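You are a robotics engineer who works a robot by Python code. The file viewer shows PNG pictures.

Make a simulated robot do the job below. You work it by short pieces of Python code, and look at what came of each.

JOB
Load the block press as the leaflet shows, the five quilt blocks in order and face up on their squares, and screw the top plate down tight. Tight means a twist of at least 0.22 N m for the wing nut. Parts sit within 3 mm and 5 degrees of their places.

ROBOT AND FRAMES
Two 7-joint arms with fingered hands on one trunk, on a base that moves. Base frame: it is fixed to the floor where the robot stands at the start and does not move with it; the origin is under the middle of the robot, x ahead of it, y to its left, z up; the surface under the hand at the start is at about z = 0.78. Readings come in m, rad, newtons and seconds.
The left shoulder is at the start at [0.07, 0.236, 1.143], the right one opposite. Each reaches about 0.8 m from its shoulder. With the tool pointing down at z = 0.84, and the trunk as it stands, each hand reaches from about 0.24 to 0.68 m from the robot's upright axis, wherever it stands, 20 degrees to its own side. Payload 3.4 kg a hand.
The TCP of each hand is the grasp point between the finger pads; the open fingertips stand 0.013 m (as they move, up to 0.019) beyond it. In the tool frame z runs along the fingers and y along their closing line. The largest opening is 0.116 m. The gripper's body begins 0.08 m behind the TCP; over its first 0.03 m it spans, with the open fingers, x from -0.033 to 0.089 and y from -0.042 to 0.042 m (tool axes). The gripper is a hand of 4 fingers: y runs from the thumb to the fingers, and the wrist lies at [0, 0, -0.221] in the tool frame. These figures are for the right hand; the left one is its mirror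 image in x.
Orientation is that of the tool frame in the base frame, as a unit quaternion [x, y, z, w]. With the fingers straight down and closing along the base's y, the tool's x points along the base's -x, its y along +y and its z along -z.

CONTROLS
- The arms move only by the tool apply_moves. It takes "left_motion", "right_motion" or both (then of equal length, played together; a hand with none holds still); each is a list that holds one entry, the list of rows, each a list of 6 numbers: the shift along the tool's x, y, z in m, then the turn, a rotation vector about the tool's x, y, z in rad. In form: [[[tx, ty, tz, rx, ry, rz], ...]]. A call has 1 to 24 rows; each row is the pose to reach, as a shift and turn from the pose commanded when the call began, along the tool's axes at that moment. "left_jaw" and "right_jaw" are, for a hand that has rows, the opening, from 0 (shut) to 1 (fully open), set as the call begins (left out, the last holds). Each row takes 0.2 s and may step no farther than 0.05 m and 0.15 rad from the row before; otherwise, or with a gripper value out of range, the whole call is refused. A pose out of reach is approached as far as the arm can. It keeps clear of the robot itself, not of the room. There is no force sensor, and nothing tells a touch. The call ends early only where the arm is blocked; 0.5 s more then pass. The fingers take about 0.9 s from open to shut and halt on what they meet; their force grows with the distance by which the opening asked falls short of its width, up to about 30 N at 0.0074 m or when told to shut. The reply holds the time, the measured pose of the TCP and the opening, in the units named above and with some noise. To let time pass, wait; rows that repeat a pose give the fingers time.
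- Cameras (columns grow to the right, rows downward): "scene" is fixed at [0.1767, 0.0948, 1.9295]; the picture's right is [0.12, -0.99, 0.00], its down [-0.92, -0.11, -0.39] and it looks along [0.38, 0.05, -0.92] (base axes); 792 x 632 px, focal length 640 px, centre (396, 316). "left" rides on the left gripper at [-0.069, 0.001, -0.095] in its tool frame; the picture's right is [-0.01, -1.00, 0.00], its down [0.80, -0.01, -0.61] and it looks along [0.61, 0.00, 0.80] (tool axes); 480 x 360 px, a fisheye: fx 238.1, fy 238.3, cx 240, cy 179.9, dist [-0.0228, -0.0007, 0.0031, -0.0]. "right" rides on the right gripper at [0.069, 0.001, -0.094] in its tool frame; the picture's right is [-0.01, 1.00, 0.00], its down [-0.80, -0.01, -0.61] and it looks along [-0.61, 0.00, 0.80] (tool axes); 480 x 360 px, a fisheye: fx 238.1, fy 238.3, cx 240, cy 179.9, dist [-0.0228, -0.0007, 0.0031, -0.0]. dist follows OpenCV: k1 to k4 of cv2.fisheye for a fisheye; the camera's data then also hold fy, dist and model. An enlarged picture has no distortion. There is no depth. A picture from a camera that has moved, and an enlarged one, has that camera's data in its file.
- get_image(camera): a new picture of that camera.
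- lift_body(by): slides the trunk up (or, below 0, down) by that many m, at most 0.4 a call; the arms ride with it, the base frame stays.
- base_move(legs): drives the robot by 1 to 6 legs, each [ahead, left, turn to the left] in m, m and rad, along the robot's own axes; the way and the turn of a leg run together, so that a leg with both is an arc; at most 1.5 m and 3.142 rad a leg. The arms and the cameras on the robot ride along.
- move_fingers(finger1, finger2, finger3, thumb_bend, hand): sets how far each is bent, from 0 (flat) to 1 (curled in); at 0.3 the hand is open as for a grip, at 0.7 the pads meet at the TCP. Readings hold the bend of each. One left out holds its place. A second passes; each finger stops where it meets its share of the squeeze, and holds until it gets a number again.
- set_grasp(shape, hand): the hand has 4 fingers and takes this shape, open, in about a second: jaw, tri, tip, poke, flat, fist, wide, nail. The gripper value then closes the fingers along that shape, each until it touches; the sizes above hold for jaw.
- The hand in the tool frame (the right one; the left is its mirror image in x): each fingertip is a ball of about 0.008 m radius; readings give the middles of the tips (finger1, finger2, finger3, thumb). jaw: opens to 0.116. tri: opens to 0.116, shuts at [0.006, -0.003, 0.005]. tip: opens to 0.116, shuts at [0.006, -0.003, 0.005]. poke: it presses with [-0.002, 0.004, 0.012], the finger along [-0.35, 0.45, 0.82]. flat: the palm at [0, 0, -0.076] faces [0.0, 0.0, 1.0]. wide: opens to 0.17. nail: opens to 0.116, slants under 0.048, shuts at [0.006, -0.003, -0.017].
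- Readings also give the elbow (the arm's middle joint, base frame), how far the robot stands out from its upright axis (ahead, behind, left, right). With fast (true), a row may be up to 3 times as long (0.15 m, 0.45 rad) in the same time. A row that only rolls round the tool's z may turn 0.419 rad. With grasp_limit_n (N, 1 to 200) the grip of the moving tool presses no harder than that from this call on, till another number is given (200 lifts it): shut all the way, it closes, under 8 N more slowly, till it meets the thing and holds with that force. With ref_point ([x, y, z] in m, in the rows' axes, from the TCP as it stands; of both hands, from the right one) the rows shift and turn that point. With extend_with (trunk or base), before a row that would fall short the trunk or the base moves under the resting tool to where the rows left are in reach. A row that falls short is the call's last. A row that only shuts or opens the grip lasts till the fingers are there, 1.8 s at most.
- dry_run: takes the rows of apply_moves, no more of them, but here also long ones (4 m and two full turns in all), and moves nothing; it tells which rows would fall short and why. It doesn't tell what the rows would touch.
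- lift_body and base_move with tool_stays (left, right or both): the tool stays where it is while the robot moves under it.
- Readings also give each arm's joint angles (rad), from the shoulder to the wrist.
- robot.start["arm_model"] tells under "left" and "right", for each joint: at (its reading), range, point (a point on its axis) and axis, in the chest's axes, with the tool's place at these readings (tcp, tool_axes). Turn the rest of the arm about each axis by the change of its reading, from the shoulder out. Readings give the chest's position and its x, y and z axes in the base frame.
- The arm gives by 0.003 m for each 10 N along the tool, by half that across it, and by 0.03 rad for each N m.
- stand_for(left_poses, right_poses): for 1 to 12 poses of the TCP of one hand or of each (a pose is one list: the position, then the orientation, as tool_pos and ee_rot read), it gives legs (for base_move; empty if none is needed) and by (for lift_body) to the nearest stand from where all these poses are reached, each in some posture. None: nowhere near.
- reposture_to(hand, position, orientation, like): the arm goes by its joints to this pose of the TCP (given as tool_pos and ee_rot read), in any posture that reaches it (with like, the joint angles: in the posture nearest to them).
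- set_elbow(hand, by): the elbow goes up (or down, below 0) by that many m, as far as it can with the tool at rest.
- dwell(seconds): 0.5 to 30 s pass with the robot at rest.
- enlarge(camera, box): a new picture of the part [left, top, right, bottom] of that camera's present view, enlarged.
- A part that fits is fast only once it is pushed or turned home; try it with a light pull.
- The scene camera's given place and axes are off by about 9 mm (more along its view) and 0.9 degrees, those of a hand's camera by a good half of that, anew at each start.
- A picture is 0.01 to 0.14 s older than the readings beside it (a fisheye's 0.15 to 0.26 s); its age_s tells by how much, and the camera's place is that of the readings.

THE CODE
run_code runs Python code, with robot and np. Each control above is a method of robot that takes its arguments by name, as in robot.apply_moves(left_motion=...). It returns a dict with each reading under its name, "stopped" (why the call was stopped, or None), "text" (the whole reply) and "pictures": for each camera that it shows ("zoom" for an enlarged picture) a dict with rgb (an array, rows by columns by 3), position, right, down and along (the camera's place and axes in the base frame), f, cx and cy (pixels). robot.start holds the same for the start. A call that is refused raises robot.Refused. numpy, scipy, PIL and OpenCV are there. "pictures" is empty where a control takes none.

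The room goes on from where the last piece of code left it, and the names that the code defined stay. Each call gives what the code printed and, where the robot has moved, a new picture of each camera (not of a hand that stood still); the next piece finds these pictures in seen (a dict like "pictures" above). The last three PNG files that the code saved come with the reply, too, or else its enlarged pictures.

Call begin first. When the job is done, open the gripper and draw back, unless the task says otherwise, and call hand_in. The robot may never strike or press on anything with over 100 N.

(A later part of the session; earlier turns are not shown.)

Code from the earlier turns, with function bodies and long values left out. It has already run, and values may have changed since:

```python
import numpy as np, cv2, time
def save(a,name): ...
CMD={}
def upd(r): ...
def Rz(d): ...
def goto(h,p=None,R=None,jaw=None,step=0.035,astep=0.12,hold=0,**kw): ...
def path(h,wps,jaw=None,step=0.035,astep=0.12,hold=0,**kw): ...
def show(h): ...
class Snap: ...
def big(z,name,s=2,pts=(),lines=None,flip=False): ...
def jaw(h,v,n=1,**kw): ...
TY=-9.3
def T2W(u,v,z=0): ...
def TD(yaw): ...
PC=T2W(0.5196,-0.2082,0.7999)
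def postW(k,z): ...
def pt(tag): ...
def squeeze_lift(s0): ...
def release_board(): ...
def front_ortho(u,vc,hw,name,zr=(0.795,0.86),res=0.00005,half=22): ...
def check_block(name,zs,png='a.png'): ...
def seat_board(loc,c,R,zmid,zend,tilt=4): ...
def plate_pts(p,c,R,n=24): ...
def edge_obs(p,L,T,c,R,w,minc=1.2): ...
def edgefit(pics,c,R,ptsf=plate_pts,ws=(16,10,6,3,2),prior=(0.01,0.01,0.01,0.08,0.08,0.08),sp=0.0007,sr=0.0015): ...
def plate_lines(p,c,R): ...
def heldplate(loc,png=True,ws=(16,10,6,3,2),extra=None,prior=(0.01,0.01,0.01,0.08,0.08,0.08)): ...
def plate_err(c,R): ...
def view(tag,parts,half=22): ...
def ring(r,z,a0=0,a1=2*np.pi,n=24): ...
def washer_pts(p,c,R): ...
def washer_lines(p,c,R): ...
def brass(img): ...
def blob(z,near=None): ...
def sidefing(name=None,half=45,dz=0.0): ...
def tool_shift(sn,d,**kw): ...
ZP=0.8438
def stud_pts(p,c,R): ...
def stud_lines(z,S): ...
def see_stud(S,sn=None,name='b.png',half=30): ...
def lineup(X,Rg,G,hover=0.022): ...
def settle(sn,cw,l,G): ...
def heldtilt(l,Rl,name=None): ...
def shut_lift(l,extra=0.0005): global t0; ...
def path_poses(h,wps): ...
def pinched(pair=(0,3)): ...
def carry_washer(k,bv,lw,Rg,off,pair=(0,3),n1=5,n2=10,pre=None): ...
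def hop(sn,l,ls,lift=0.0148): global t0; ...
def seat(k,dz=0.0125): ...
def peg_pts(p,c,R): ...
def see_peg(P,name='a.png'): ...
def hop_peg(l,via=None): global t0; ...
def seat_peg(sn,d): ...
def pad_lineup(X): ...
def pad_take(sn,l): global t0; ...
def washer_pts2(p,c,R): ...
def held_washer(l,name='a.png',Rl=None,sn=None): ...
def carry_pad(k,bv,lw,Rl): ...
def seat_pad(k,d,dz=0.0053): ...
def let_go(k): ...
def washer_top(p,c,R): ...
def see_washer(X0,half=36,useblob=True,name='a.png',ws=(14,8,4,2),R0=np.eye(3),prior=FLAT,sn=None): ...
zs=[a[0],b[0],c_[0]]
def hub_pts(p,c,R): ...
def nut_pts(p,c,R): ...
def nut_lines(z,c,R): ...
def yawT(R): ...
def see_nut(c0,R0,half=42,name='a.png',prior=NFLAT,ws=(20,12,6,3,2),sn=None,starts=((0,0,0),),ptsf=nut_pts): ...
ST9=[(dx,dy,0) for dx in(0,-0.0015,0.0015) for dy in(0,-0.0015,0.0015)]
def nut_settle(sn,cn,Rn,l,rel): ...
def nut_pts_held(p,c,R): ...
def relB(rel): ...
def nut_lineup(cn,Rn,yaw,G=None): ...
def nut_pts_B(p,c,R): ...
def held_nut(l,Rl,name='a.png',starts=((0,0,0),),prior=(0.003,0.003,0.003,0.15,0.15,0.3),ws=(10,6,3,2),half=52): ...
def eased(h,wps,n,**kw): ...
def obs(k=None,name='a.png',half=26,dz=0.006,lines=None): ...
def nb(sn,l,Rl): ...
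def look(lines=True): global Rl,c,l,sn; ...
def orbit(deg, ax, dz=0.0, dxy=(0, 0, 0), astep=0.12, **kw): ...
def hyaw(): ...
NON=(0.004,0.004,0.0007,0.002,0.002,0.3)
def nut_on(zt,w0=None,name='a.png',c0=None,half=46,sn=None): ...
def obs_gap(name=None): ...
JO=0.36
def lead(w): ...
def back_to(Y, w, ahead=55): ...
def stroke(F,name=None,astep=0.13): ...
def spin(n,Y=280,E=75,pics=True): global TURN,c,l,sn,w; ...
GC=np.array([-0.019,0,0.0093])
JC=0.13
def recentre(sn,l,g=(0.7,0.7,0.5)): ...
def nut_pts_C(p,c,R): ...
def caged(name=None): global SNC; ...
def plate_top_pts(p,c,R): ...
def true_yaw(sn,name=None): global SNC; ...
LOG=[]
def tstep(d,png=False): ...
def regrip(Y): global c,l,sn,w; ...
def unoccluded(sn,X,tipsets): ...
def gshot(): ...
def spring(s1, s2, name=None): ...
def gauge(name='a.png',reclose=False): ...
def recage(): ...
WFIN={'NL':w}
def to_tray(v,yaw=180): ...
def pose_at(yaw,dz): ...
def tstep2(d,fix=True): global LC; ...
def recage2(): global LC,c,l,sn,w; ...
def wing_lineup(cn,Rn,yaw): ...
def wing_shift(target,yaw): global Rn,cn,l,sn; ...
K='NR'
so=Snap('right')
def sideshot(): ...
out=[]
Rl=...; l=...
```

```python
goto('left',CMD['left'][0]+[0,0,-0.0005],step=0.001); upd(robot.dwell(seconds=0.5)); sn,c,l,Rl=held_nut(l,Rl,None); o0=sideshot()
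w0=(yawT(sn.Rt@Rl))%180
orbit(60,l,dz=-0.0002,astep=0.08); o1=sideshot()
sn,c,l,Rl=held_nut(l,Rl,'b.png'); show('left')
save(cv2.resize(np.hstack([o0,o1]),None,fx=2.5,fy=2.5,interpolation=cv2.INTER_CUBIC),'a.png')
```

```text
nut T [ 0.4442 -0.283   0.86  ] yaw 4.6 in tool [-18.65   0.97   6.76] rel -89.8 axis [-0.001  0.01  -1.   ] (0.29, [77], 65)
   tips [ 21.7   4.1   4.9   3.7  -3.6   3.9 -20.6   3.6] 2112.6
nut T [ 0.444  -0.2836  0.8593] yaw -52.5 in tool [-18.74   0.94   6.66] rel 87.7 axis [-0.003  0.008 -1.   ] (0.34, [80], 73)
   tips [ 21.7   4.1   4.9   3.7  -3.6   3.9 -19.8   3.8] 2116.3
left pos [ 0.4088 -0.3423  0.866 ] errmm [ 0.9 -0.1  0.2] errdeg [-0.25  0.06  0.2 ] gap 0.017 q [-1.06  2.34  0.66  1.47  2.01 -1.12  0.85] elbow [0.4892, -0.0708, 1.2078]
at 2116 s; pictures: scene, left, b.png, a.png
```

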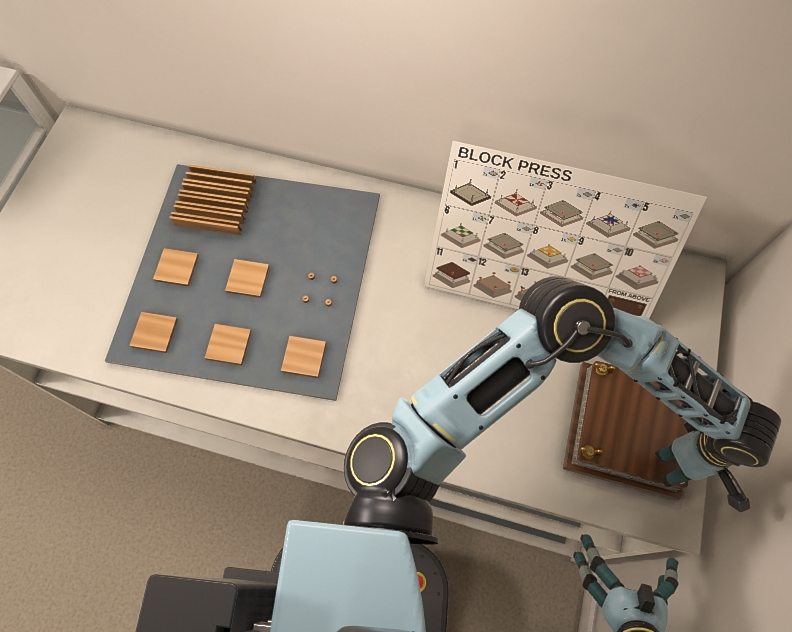

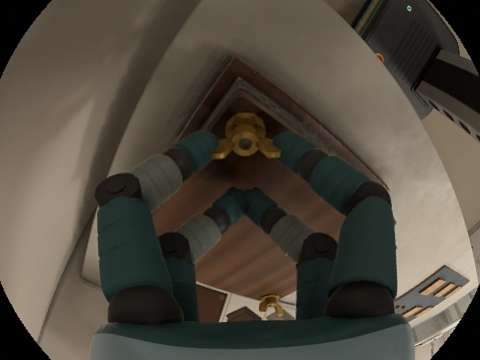

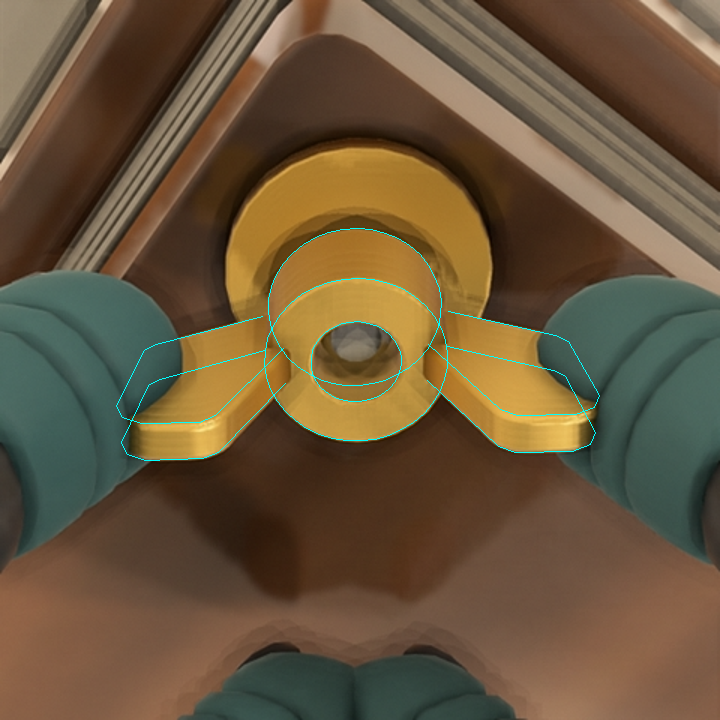

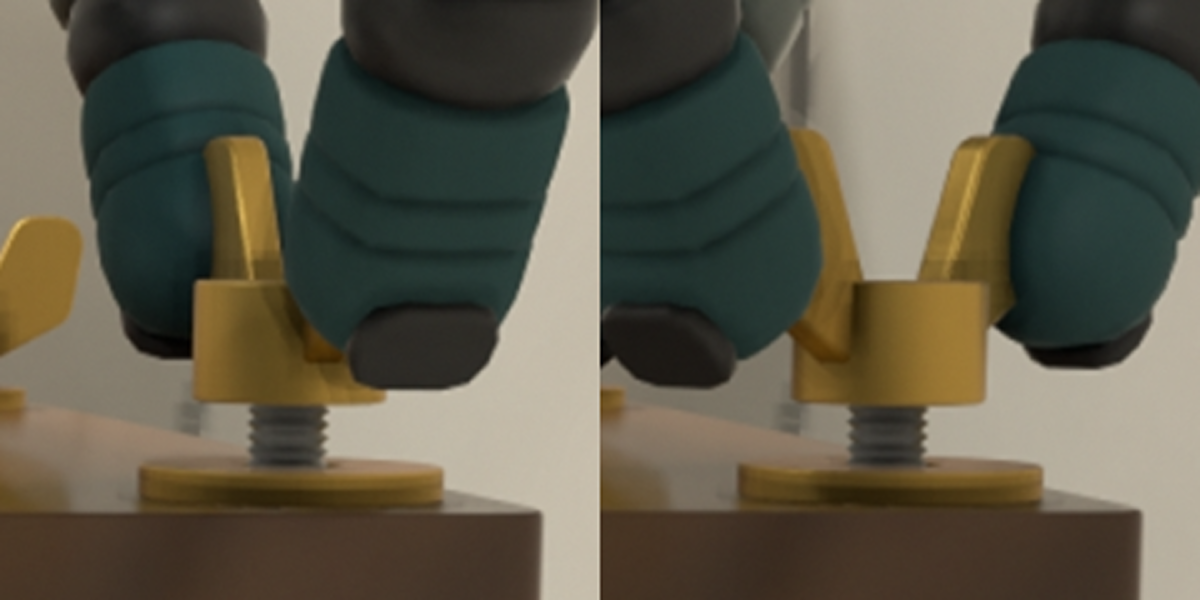

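```python
jaw('left',0.36,1,grasp_limit_n=200); o2=sideshot()
sn,c,w,l=nut_on(0.859,name='b.png'); TURN=(w0-w)%180; print(w0,w,TURN); show('left')
if 45<TURN<70 and abs(c[2]-0.8593)<0.0015:
    goto('left',CMD['left'][0]+[0,0,0.0015],step=0.002)
    spin(2,335,128); show('left')
```

```text
nut T [ 0.4439 -0.2837  0.8596] yaw 127.3 in tool [-18.98   0.85   6.55] rel 87.9 axis [-0.002  0.002 -1.   ] (0.4, [100], 82)
4.63286739267576 127.27463493274823 57.358232459927535
left pos [ 0.4089 -0.3423  0.8661] errmm [ 1.  -0.1  0.3] errdeg [-0.25  0.06  0.18] gap 0.0411 q [-1.06  2.34  0.66  1.47  2.01 -1.12  0.85] elbow [0.4892, -0.0708, 1.2078]
nut T [ 0.4437 -0.2833  0.8593] yaw 127.2 in tool [-20.14   0.74   7.71] rel -35.1 axis [ 0.004 -0.002 -1.   ] (0.37, [89], 76)
nut T [ 0.4437 -0.283   0.8591] yaw 5.2 in tool [-18.73  -0.79   8.64] rel -57.2 axis [-0.005  0.001 -1.   ] (0.27, [91], 81)
 stroke 0 advance 122.0 lead 32.8 total 179
nut T [ 0.4445 -0.2835  0.8585] yaw 5.2 in tool [-19.4    0.73   8.56] rel -35.0 axis [-0.002 -0.005 -1.   ] (0.39, [87], 75)
nut T [ 0.4444 -0.2837  0.8579] yaw 5.7 in tool [-19.28  -0.27   9.33] rel -57.5 axis [-0.002  0.001 -1.   ] (0.21, [94], 85)
 stroke 1 advance 179.6 lead 32.3 total 359
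left pos [ 0.4012 -0.3684  0.8674] errmm [ 0.3 -0.7 -0.3] errdeg [0.06 0.1  0.22] gap 0.0425 q [-1.16  2.4   0.77  1.32  2.02 -1.18 -0.71] elbow [0.4754, -0.0884, 1.1959]
at 2146 s; pictures: scene, left, b.png, a.png
```

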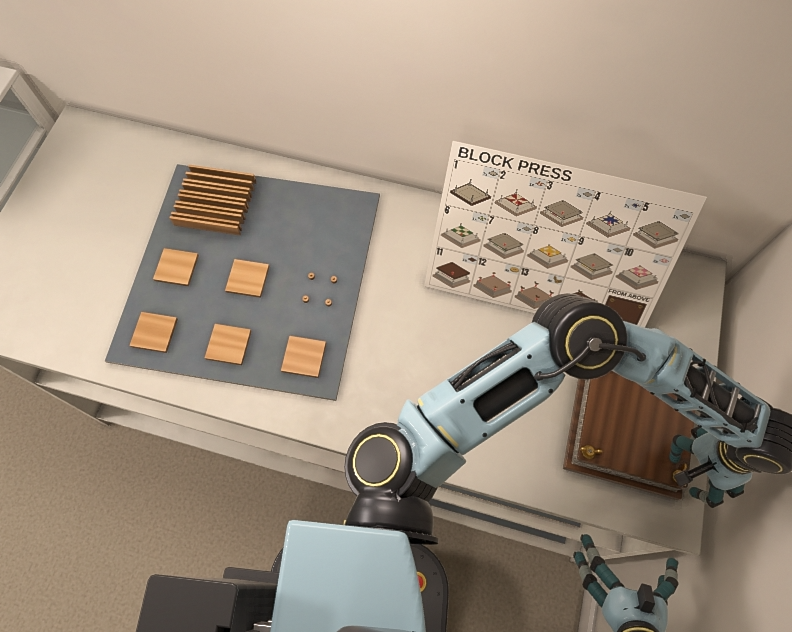

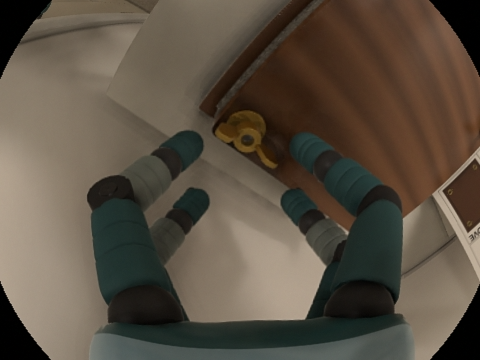

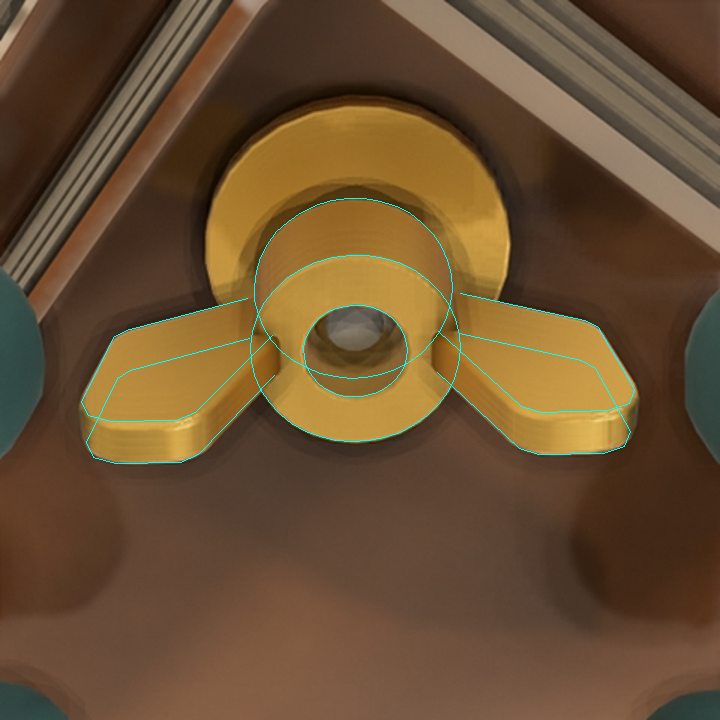

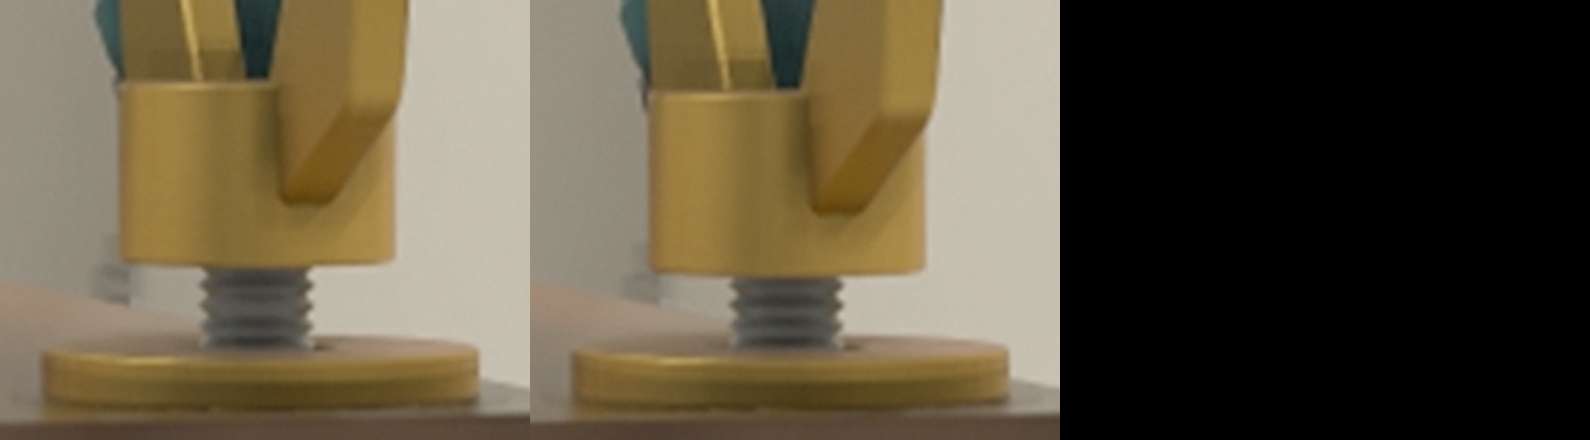

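```python
spin(7,337,128); show('left')
```

```text
nut T [ 0.4438 -0.2826  0.8583] yaw 5.7 in tool [-19.03  -0.26   9.56] rel -35.2 axis [ 0.001  0.    -1.   ] (0.29, [83], 72)
nut T [ 0.4436 -0.2842  0.8583] yaw 5.4 in tool [-19.22  -0.36   9.46] rel -57.2 axis [-0.001 -0.004 -1.   ] (0.29, [93], 81)
 stroke 0 advance 180.3 lead 32.6 total 539
nut T [ 0.4444 -0.2832  0.858 ] yaw 5.4 in tool [-19.36  -0.44   9.42] rel -35.0 axis [-0.003 -0.004 -1.   ] (0.34, [84], 75)
nut T [ 0.4438 -0.2838  0.8577] yaw 4.4 in tool [-19.5   -0.89   9.52] rel -56.2 axis [ 0.     0.003 -1.   ] (0.29, [92], 79)
 stroke 1 advance 181.1 lead 33.6 total 720
nut T [ 0.4443 -0.2842  0.8578] yaw 4.4 in tool [-19.12   0.43   8.49] rel -35.2 axis [-0.    -0.001 -1.   ] (0.28, [83], 74)
nut T [ 0.4448 -0.2832  0.8568] yaw 4.4 in tool [-19.68  -0.17   8.96] rel -56.5 axis [ 0.003  0.003 -1.   ] (0.24, [94], 81)
 stroke 2 advance 180.0 lead 33.6 total 900
nut T [ 0.4438 -0.2837  0.8567] yaw 4.7 in tool [-18.82  -0.47   9.41] rel -35.3 axis [-0.002 -0.005 -1.   ] (0.22, [81], 75)
nut T [ 0.444  -0.2828  0.8562] yaw 4.7 in tool [-18.97  -0.05   9.3 ] rel -56.6 axis [-0.003 -0.002 -1.   ] (0.23, [92], 81)
 stroke 3 advance 180.0 lead 33.3 total 1080
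nut T [ 0.445  -0.2834  0.8558] yaw 4.7 in tool [-18.61   0.81   9.29] rel -35.2 axis [-0.002 -0.002 -1.   ] (0.29, [83], 73)
nut T [ 0.444  -0.2829  0.8553] yaw 4.3 in tool [-19.19  -0.25   9.27] rel -56.2 axis [-0.002  0.002 -1.   ] (0.25, [93], 83)
 stroke 4 advance 180.4 lead 33.7 total 1261
nut T [ 0.4437 -0.283   0.8557] yaw 4.3 in tool [-18.45  -0.56   9.76] rel -35.2 axis [ 0.001 -0.003 -1.   ] (0.28, [82], 73)
nut T [ 0.4446 -0.2835  0.8551] yaw 4.1 in tool [-18.92  -0.28   9.4 ] rel -56.0 axis [ 0.003 -0.001 -1.   ] (0.3, [93], 80)
 stroke 5 advance 180.2 lead 33.9 total 1441
nut T [ 0.4437 -0.2833  0.8555] yaw 4.0 in tool [-19.14  -0.03   9.35] rel -35.3 axis [ 0.004 -0.    -1.   ] (0.23, [78], 70)
nut T [ 0.4445 -0.283   0.8547] yaw 5.8 in tool [-19.07  -0.1    9.45] rel -57.6 axis [-0.003  0.001 -1.   ] (0.28, [94], 83)
 stroke 6 advance 178.2 lead 32.2 total 1619
left pos [ 0.4016 -0.3673  0.8639] errmm [ 1.2  0.2 -0.4] errdeg [0.12 0.2  0.28] gap 0.0418 q [-1.16  2.4   0.76  1.32  2.03 -1.16 -0.71] elbow [0.479, -0.0908, 1.1936]
at 2263 s; pictures: scene, left, a.png
```

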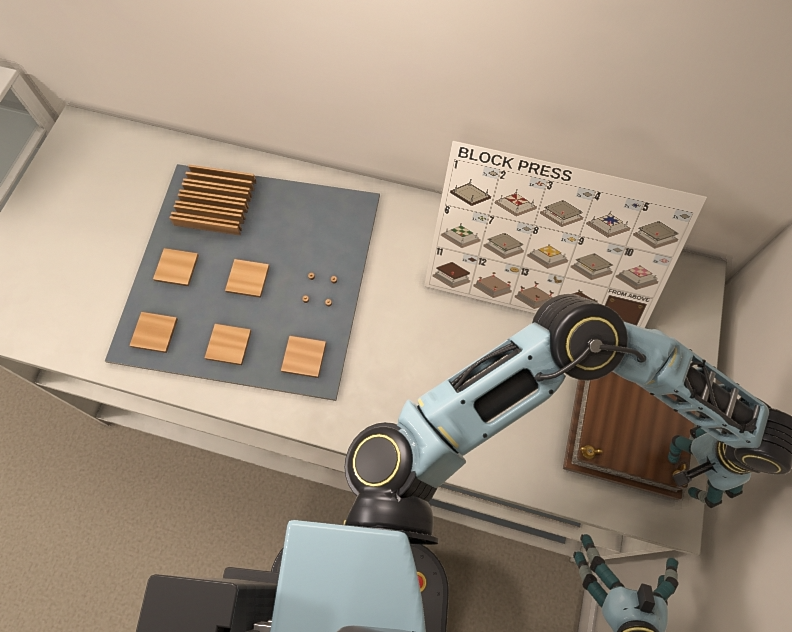

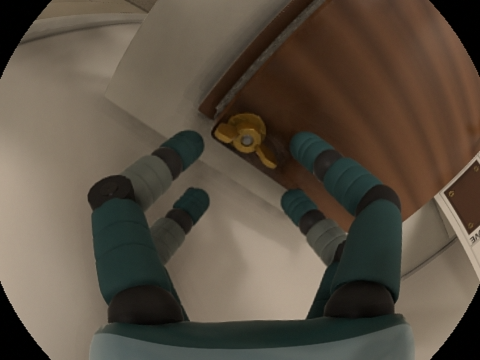

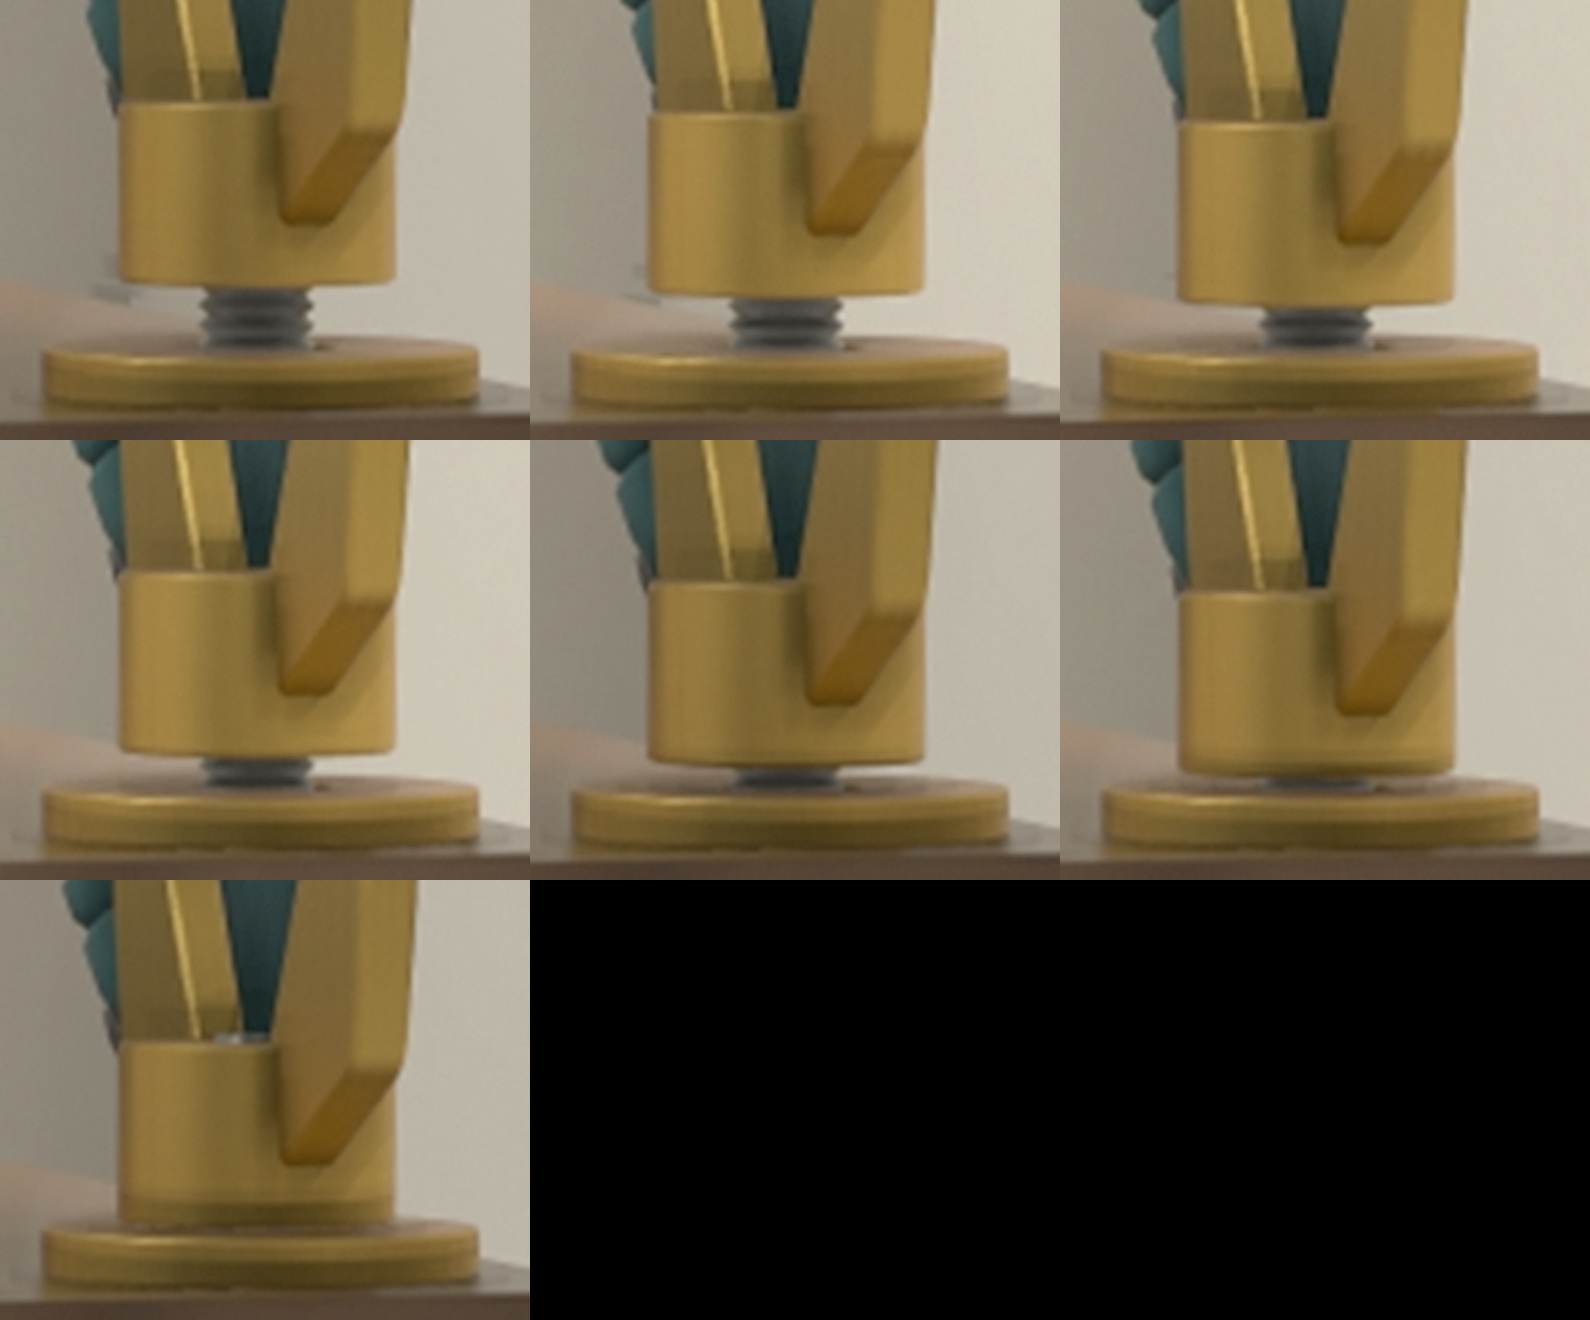

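```python
regrip(337); print(hyaw()); LC=None
for d in (40,35,35,35,25,None): 
    ld=tstep2(d or hyaw()-126)
    if ld<25.5: break
Tq,s1,s2=gauge('a.png')
```

```text
nut T [ 0.4445 -0.283   0.8545] yaw 5.8 in tool [-18.98  -0.1    9.6 ] rel -57.6 axis [-0.003  0.001 -1.   ] (0.35, [95], 83)
wings after opening 5.8
nut T [ 0.4444 -0.283   0.8545] yaw 5.8 in tool [-19.1   -0.1    9.93] rel -35.0 axis [ 0.003  0.002 -1.   ] (0.3, [86], 71)
318.7992560764699
nut T [ 0.4443 -0.2832  0.8538] yaw 156.1 in tool [-18.67  -0.02   9.16] rel -57.2 axis [ 0. -0. -1.] (0.41, [79], 67)
   hand 278.8 wings 156.1 lead 32.8 yaw err 0.18 q7 2.0 tips [ 16.  -15.7]
      lag [ 0.03 -0.1   0.17] (0.16, [115, 57, 46], 195)
nut T [ 0.4449 -0.282   0.8541] yaw 120.4 in tool [-18.29  -0.03   9.31] rel -56.2 axis [-0.002  0.    -1.   ] (0.38, [65], 52)
   hand 243.8 wings 120.4 lead 33.8 yaw err 0.37 q7 1.377 tips [ 14.6 -15.9]
      lag [-0.03 -0.01  0.33] (0.09, [65, 55, 60], 169)
nut T [ 0.445  -0.2835  0.8546] yaw 83.0 in tool [-18.96  -0.23   9.11] rel -54.1 axis [ 0.002 -0.001 -1.   ] (0.35, [62], 50)
   hand 208.8 wings 83.0 lead 35.9 yaw err 0.09 q7 0.738 tips [ 11.8 -14.3]
      lag [ 0.06 -0.09  0.11] (0.18, [48, 47, 50], 108)
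nut T [ 0.4444 -0.2834  0.8539] yaw 50.7 in tool [-19.2   -0.08   9.22] rel -57.0 axis [ 0.004 -0.004 -1.   ] (0.5, [63], 52)
   hand 173.8 wings 50.7 lead 33.0 yaw err -0.13 q7 0.103 tips [ 13.  -14.9]
      lag [ 0.16 -0.32  0.08] (0.13, [52, 101, 47], 178)
nut T [ 0.445 -0.283  0.854] yaw 26.7 in tool [-18.88   0.01   9.44] rel -57.9 axis [ 0.001 -0.001 -1.   ] (0.44, [71], 61)
   hand 148.8 wings 26.7 lead 32.1 yaw err 0.15 q7 -0.34 tips [ 13.9 -15.8]
      lag [ 0.07 -0.03  0.19] (0.09, [29, 101, 16], 139)
nut T [ 0.444  -0.2838  0.8539] yaw 6.8 in tool [-18.94   0.39   9.2 ] rel -60.3 axis [-0.004  0.001 -1.   ] (0.42, [78], 62)
   hand 126.0 wings 6.8 lead 29.7 yaw err 0.53 q7 -0.738 tips [ 15.3 -15.8]
      lag [ 0.26 -0.01  0.66] (0.08, [34, 77, 28], 136)
   spring 0.162 deg = 0.09 N m; shift mm [-0.12  0.12 -0.07] tilt [0.01 0.03] pts 437 plate 120 res 0.06
at 2295 s; pictures: scene, left, a.png
```

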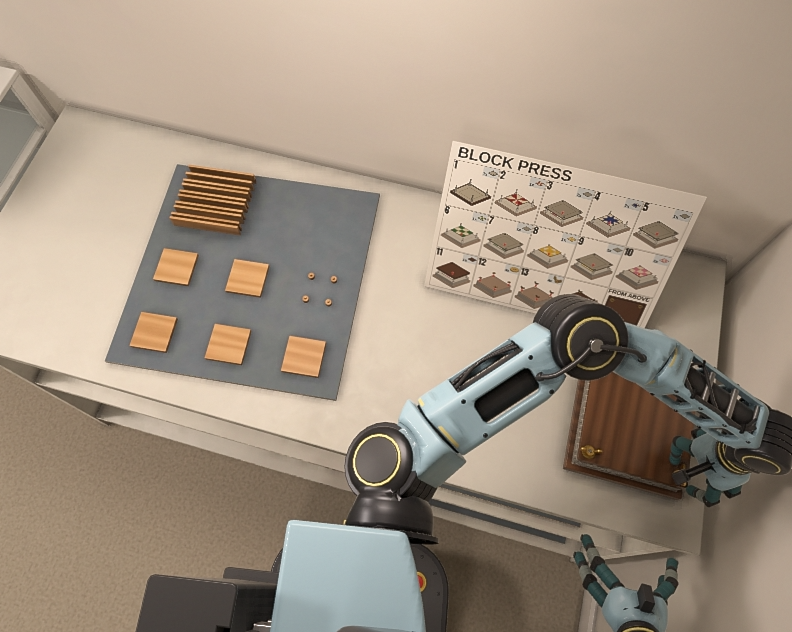

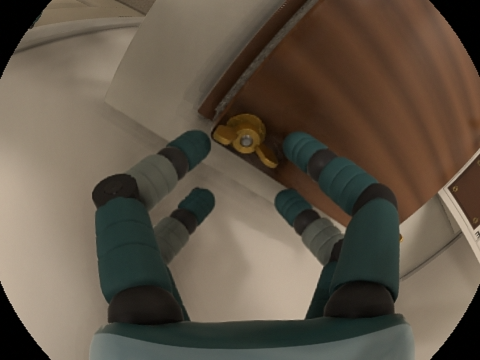

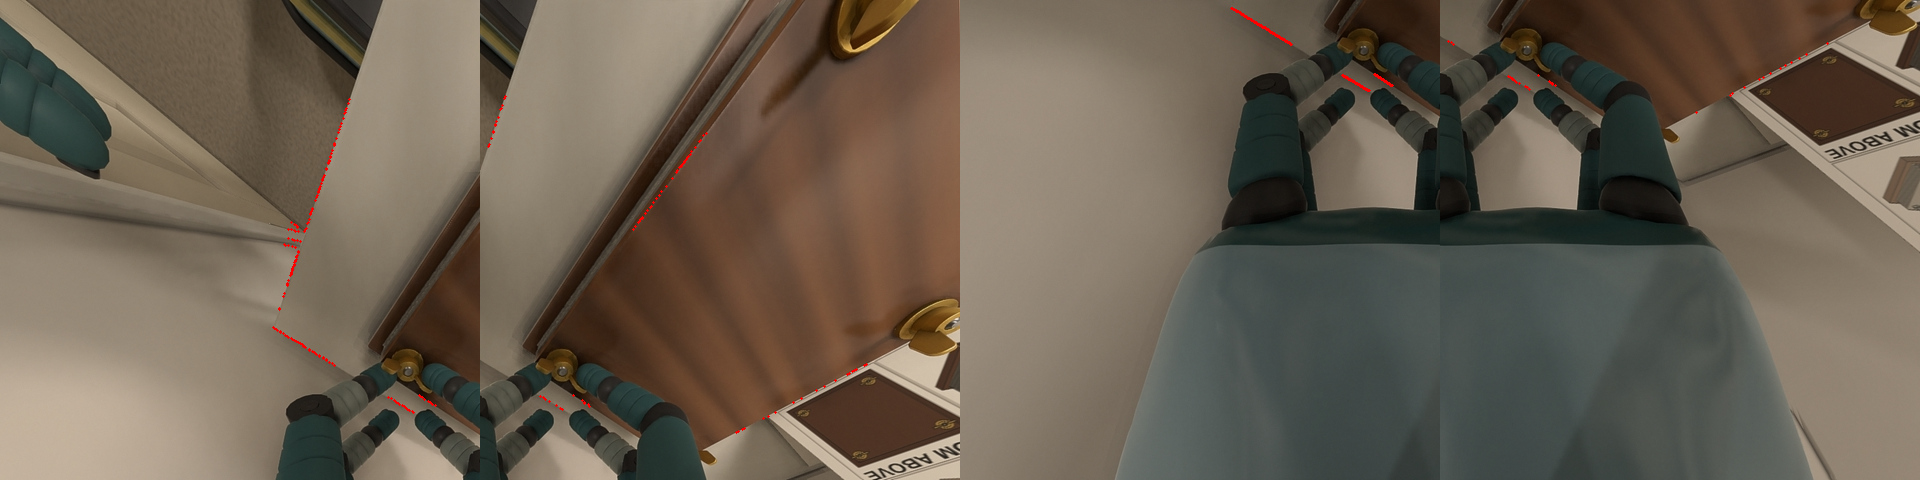

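```python
regrip(337); print(hyaw()); LC=None
for d in (25,25,25,20): 
    ld=tstep2(d)
    if ld<22: break
else:
    w_=LOG[-1][2]; d=w_-86.5
    if 2<d<28: ld=tstep2(d)
Tq,s1,s2=gauge('a.png')
```

```text
nut T [ 0.4437 -0.284   0.8546] yaw 7.2 in tool [-18.94   0.27   9.09] rel -60.9 axis [-0.002  0.001 -1.   ] (0.32, [98], 74)
wings after opening 7.2
nut T [ 0.4443 -0.283   0.8544] yaw 7.1 in tool [-19.05  -0.01   9.41] rel -35.0 axis [-0.003 -0.001 -1.   ] (0.25, [86], 65)
320.2063539285307
nut T [ 0.4441 -0.283   0.8539] yaw 178.1 in tool [-19.08  -0.11   9.  ] rel -62.7 axis [-0.001  0.    -1.   ] (0.51, [77], 62)
   hand 295.2 wings 178.1 lead 27.3 yaw err 0.19 q7 2.295 tips [ 15.6 -15.6]
      lag [-0.05 -0.15  0.19] (0.16, [106, 40, 27], 154)
nut T [ 0.4446 -0.2833  0.8542] yaw 153.3 in tool [-18.55   0.05   9.33] rel -62.6 axis [ 0.003 -0.001 -1.   ] (0.34, [66], 54)
   hand 270.2 wings 153.3 lead 27.4 yaw err 0.5 q7 1.857 tips [ 15.6 -15.6]
      lag [0.51 0.31 0.68] (0.22, [100, 56, 57], 189)
nut T [ 0.4442 -0.2831  0.854 ] yaw 129.0 in tool [-18.65   0.32   9.42] rel -63.5 axis [-0.001 -0.002 -1.   ] (0.36, [67], 56)
   hand 245.2 wings 129.0 lead 26.5 yaw err 0.3 q7 1.41 tips [ 16.  -15.6]
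      lag [-0.04  0.    0.26] (0.09, [75, 59, 61], 189)
nut T [ 0.4443 -0.2827  0.8537] yaw 109.7 in tool [-18.76   0.03   9.3 ] rel -64.2 axis [-0.    -0.002 -1.   ] (0.57, [75], 55)
   hand 225.2 wings 109.7 lead 25.8 yaw err 0.2 q7 1.042 tips [ 16.  -15.6]
      lag [ 0.18 -0.    0.34] (0.09, [40, 38, 52], 123)
nut T [ 0.4438 -0.283   0.8538] yaw 87.4 in tool [-18.62   0.14   9.17] rel -64.6 axis [-0.001 -0.003 -1.   ] (0.57, [75], 58)
   hand 202.0 wings 87.4 lead 25.4 yaw err 0.81 q7 0.621 tips [ 16. -16.]
      lag [0.09 0.03 0.84] (0.23, [55, 66, 55], 139)
   spring 0.634 deg = 0.37 N m; shift mm [-0.1   0.07 -0.44] tilt [ 0.03 -0.17] pts 651 plate 32 res 0.13
at 2321 s; pictures: scene, left, a.png
```

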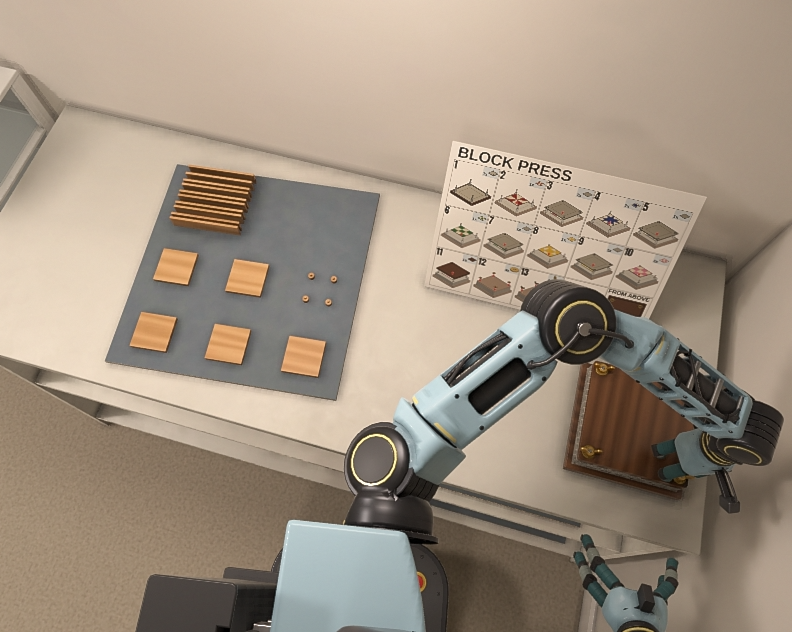

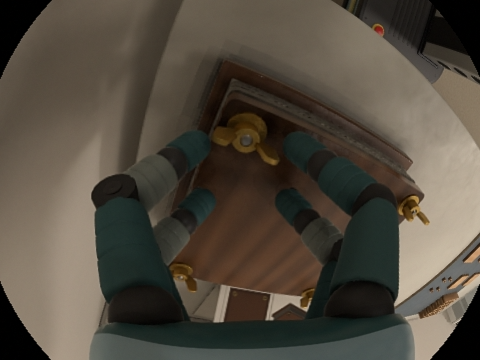

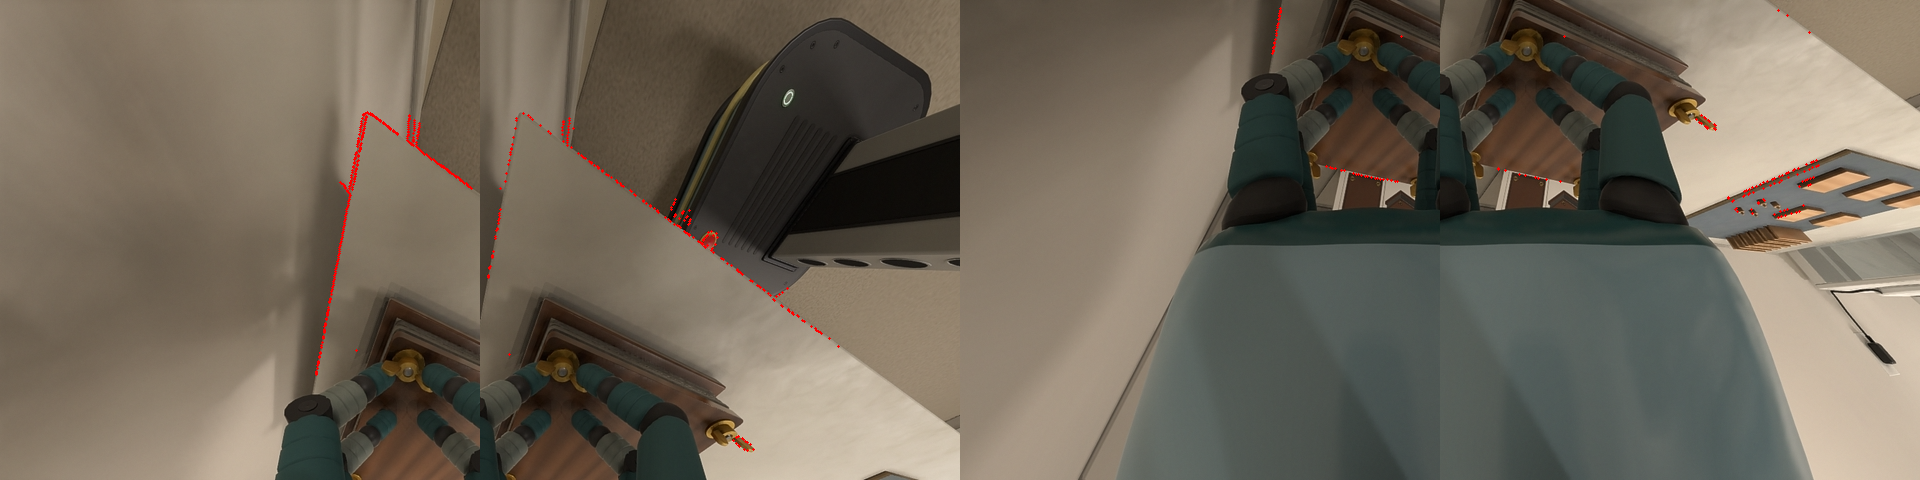

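```python
jaw('left',JO,1); sn,c,w,l=nut_on(c[2],88,c0=c,name=None); WFIN['NR']=w; print(WFIN)
obs_gap('c.png')
def visit(k):
    global K,sn,c,w,l,LC
    K=k; w=WFIN[k]; R_=TD(w+90+50); c=postW(K,0.8543)
    path('left',[(np.r_[CMD['left'][0][:2],0.90],None),(c-R_@GC+[0,0,0.036],R_),(c-R_@GC+[0,0,0.024],R_)],jaw=JO,astep=0.14)
    sn,c,w,l=nut_on(0.8543,w,name='b.png'); show('left')
    tool_shift(sn,(l-GC)*[0.8,0.8,1],step=0.005); upd(robot.dwell(seconds=0.5))
    sn,c,w,l=nut_on(c[2],w,c0=c,name='b.png'); recentre(sn,l); LC=None
visit('NL')
```

```text
nut T [ 0.4436 -0.2834  0.8545] yaw 88.7 in tool [-19.57   0.44   8.6 ] rel -66.4 axis [-0.002 -0.003 -1.   ] (0.37, [94], 68)
{'NL': np.float64(96.47961890701366), 'FR': np.float64(85.87367626937488), 'FL': np.float64(92.6268285980372), 'NR': np.float64(88.7204700192107)}
nut T [ 0.4441 -0.1334  0.8542] yaw 96.9 in tool [-20.07  -1.05  33.3 ] rel -40.4 axis [ 0.001  0.005 -1.   ] (0.44, [95], 70)
left pos [ 0.431  -0.1889  0.8877] errmm [0.8 0.4 0.1] errdeg [-0.16 -0.2  -0.05] gap 0.0416 q [-0.41  1.68  0.3   2.15  1.58 -1.42  1.43] elbow [0.5772, 0.0734, 1.1556]
nut T [ 0.4444 -0.133   0.8536] yaw 96.8 in tool [-19.03  -1.37   9.18] rel -40.4 axis [ 0.     0.004 -1.   ] (0.38, [90], 65)
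at 2328 s; pictures: scene, left, c.png, b.png
```

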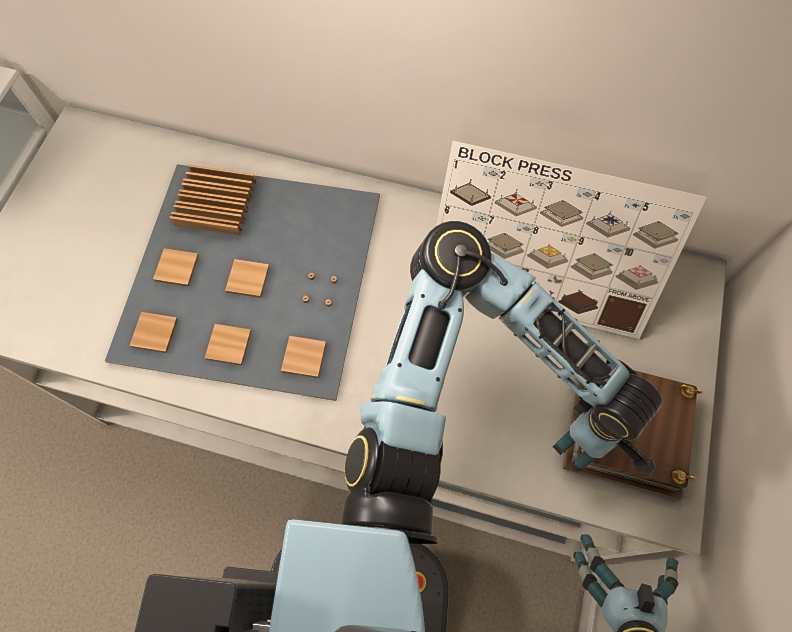

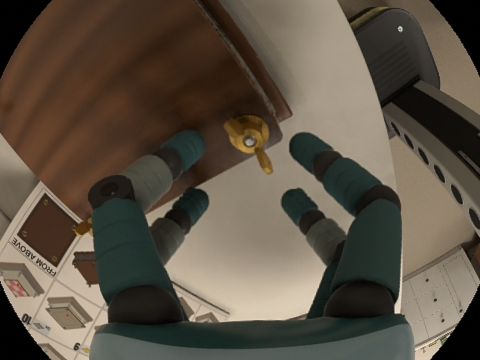

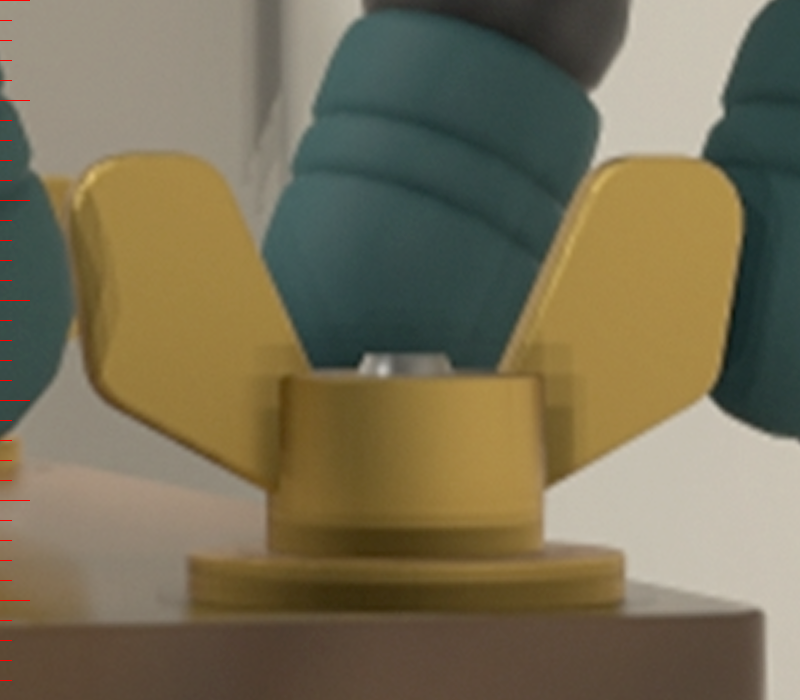

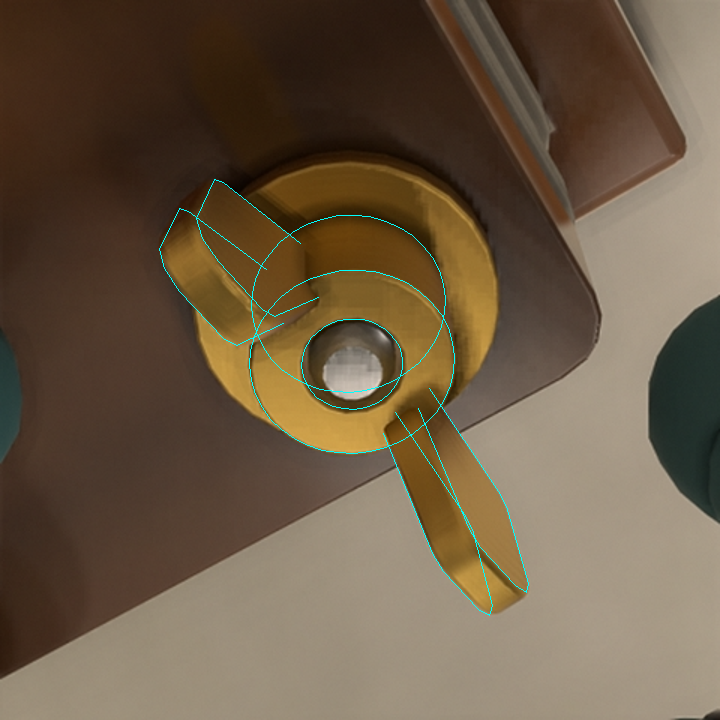

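```python
sn,c,w,l=nut_on(c[2],w,c0=c,name=None); recentre(sn,l)
jaw('left',JC,1); orbit(14,GC,astep=0.07)
ld=tstep2(12)
ld=tstep2(hyaw()-201.5)
Tq,s1,s2=gauge('a.png')
jaw('left',JO,1); sn,c,w,l=nut_on(c[2],88,c0=c,name=None); WFIN['NL']=w; print(WFIN)
```

```text
nut T [ 0.4439 -0.1328  0.8535] yaw 96.9 in tool [-19.    -0.62   9.44] rel -40.4 axis [-0.001  0.004 -1.   ] (0.29, [86], 66)
nut T [ 0.4441 -0.1331  0.8545] yaw 96.0 in tool [-19.1   -0.06   9.54] rel -65.1 axis [-0.001 -0.003 -1.   ] (0.49, [64], 53)
   hand 210.5 wings 96.0 lead 24.9 yaw err 0.38 q7 0.972 tips [ 14.5 -15.4]
      lag [0.   0.07 0.56] (0.08, [102, 26, 12], 132)
nut T [ 0.4442 -0.1333  0.8539] yaw 90.6 in tool [-19.13  -0.09   9.55] rel -68.6 axis [ 0. -0. -1.] (0.37, [73], 60)
   hand 201.5 wings 90.6 lead 21.4 yaw err 0.54 q7 0.815 tips [ 16.5 -15.7]
      lag [-0.11 -0.09  0.66] (0.09, [115, 47, 34], 188)
   spring 0.598 deg = 0.35 N m; shift mm [-0.58 -0.16 -0.93] tilt [ 0.   -0.06] pts 762 plate 223 res 0.05
nut T [ 0.4441 -0.1337  0.8538] yaw 92.1 in tool [-18.52   0.05   9.01] rel -70.6 axis [ 0.002  0.001 -1.   ] (0.46, [95], 79)
{'NL': np.float64(92.06891843061), 'FR': np.float64(85.87367626937488), 'FL': np.float64(92.6268285980372), 'NR': np.float64(88.7204700192107)}
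at 2339 s; pictures: scene, left, a.png
```

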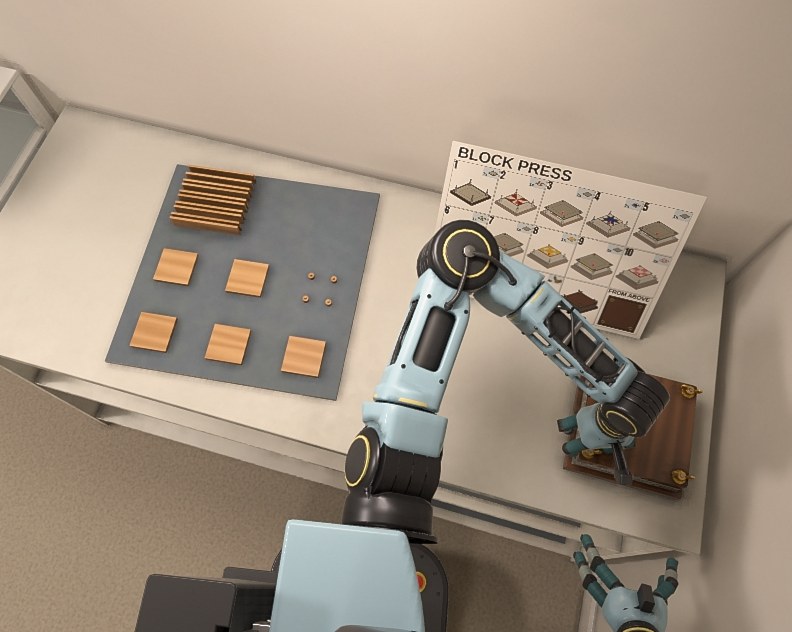

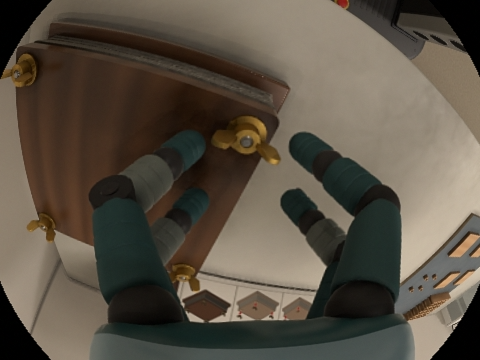

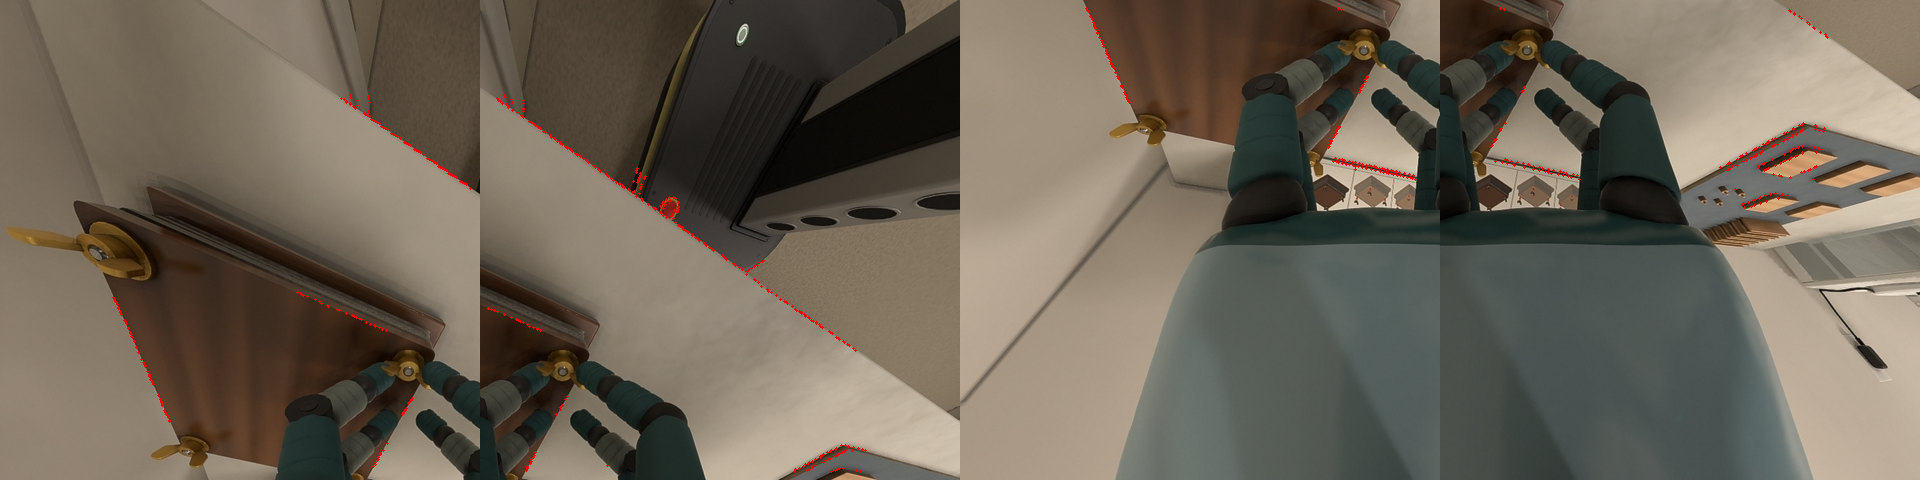

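```python
goto('left',CMD['left'][0]+[0,0,0.04],step=0.015)
path('left',[(T2W(0.57,-0.208,0.96),TD(180))],jaw=1.0); show('left')
sn=Snap('left'); big(sn.zoom([90,0,390,300]),'a.png',2)
for k in ('NL','NR','FL','FR'):
    print(k,end=' '); see_nut(postW(k,0.8543),Rz(TY+WFIN[k]),half=22,name=None,prior=NON,sn=sn,ws=(16,10,6,3,2),starts=ST9)
so=Snap('right'); big(so.at(PC+[0,0,0.03]-T2W(0.09,0,0),100),'b.png',2.5,flip=True)
zs=[so.at(postW(k,ZP+0.004),22)['rgb'][::-1,::-1] for k in('NL','FL','FR','NR')]
save(np.hstack(zs),'c.png')
```

```text
left pos [ 0.5301 -0.2983  0.9611] errmm [ 1.2 -0.9  1.1] errdeg [-0.12 -0.1   0.12] gap 0.1153 q [-0.68  2.07  0.51  1.46  1.98 -1.39 -0.04] elbow [0.5387, 0.0089, 1.2275]
NL Traceback (most recent call last):
  File "code253", line 5, in <module>
    print(k,end=' '); see_nut(postW(k,0.8543),Rz(TY+WFIN[k]),half=22,name=None,prior=NON,sn=sn,ws=(16,10,6,3,2),starts=ST9)
                      ~~~~~~~^^^^^^^^^^^^^^^^^^^^^^^^^^^^^^^^^^^^^^^^^^^^^^^^^^^^^^^^^^^^^^^^^^^^^^^^^^^^^^^^^^^^^^^^^^^^^^
ValueError: need at least one array to concatenate
at 2342 s; pictures: scene, left, a.png
```

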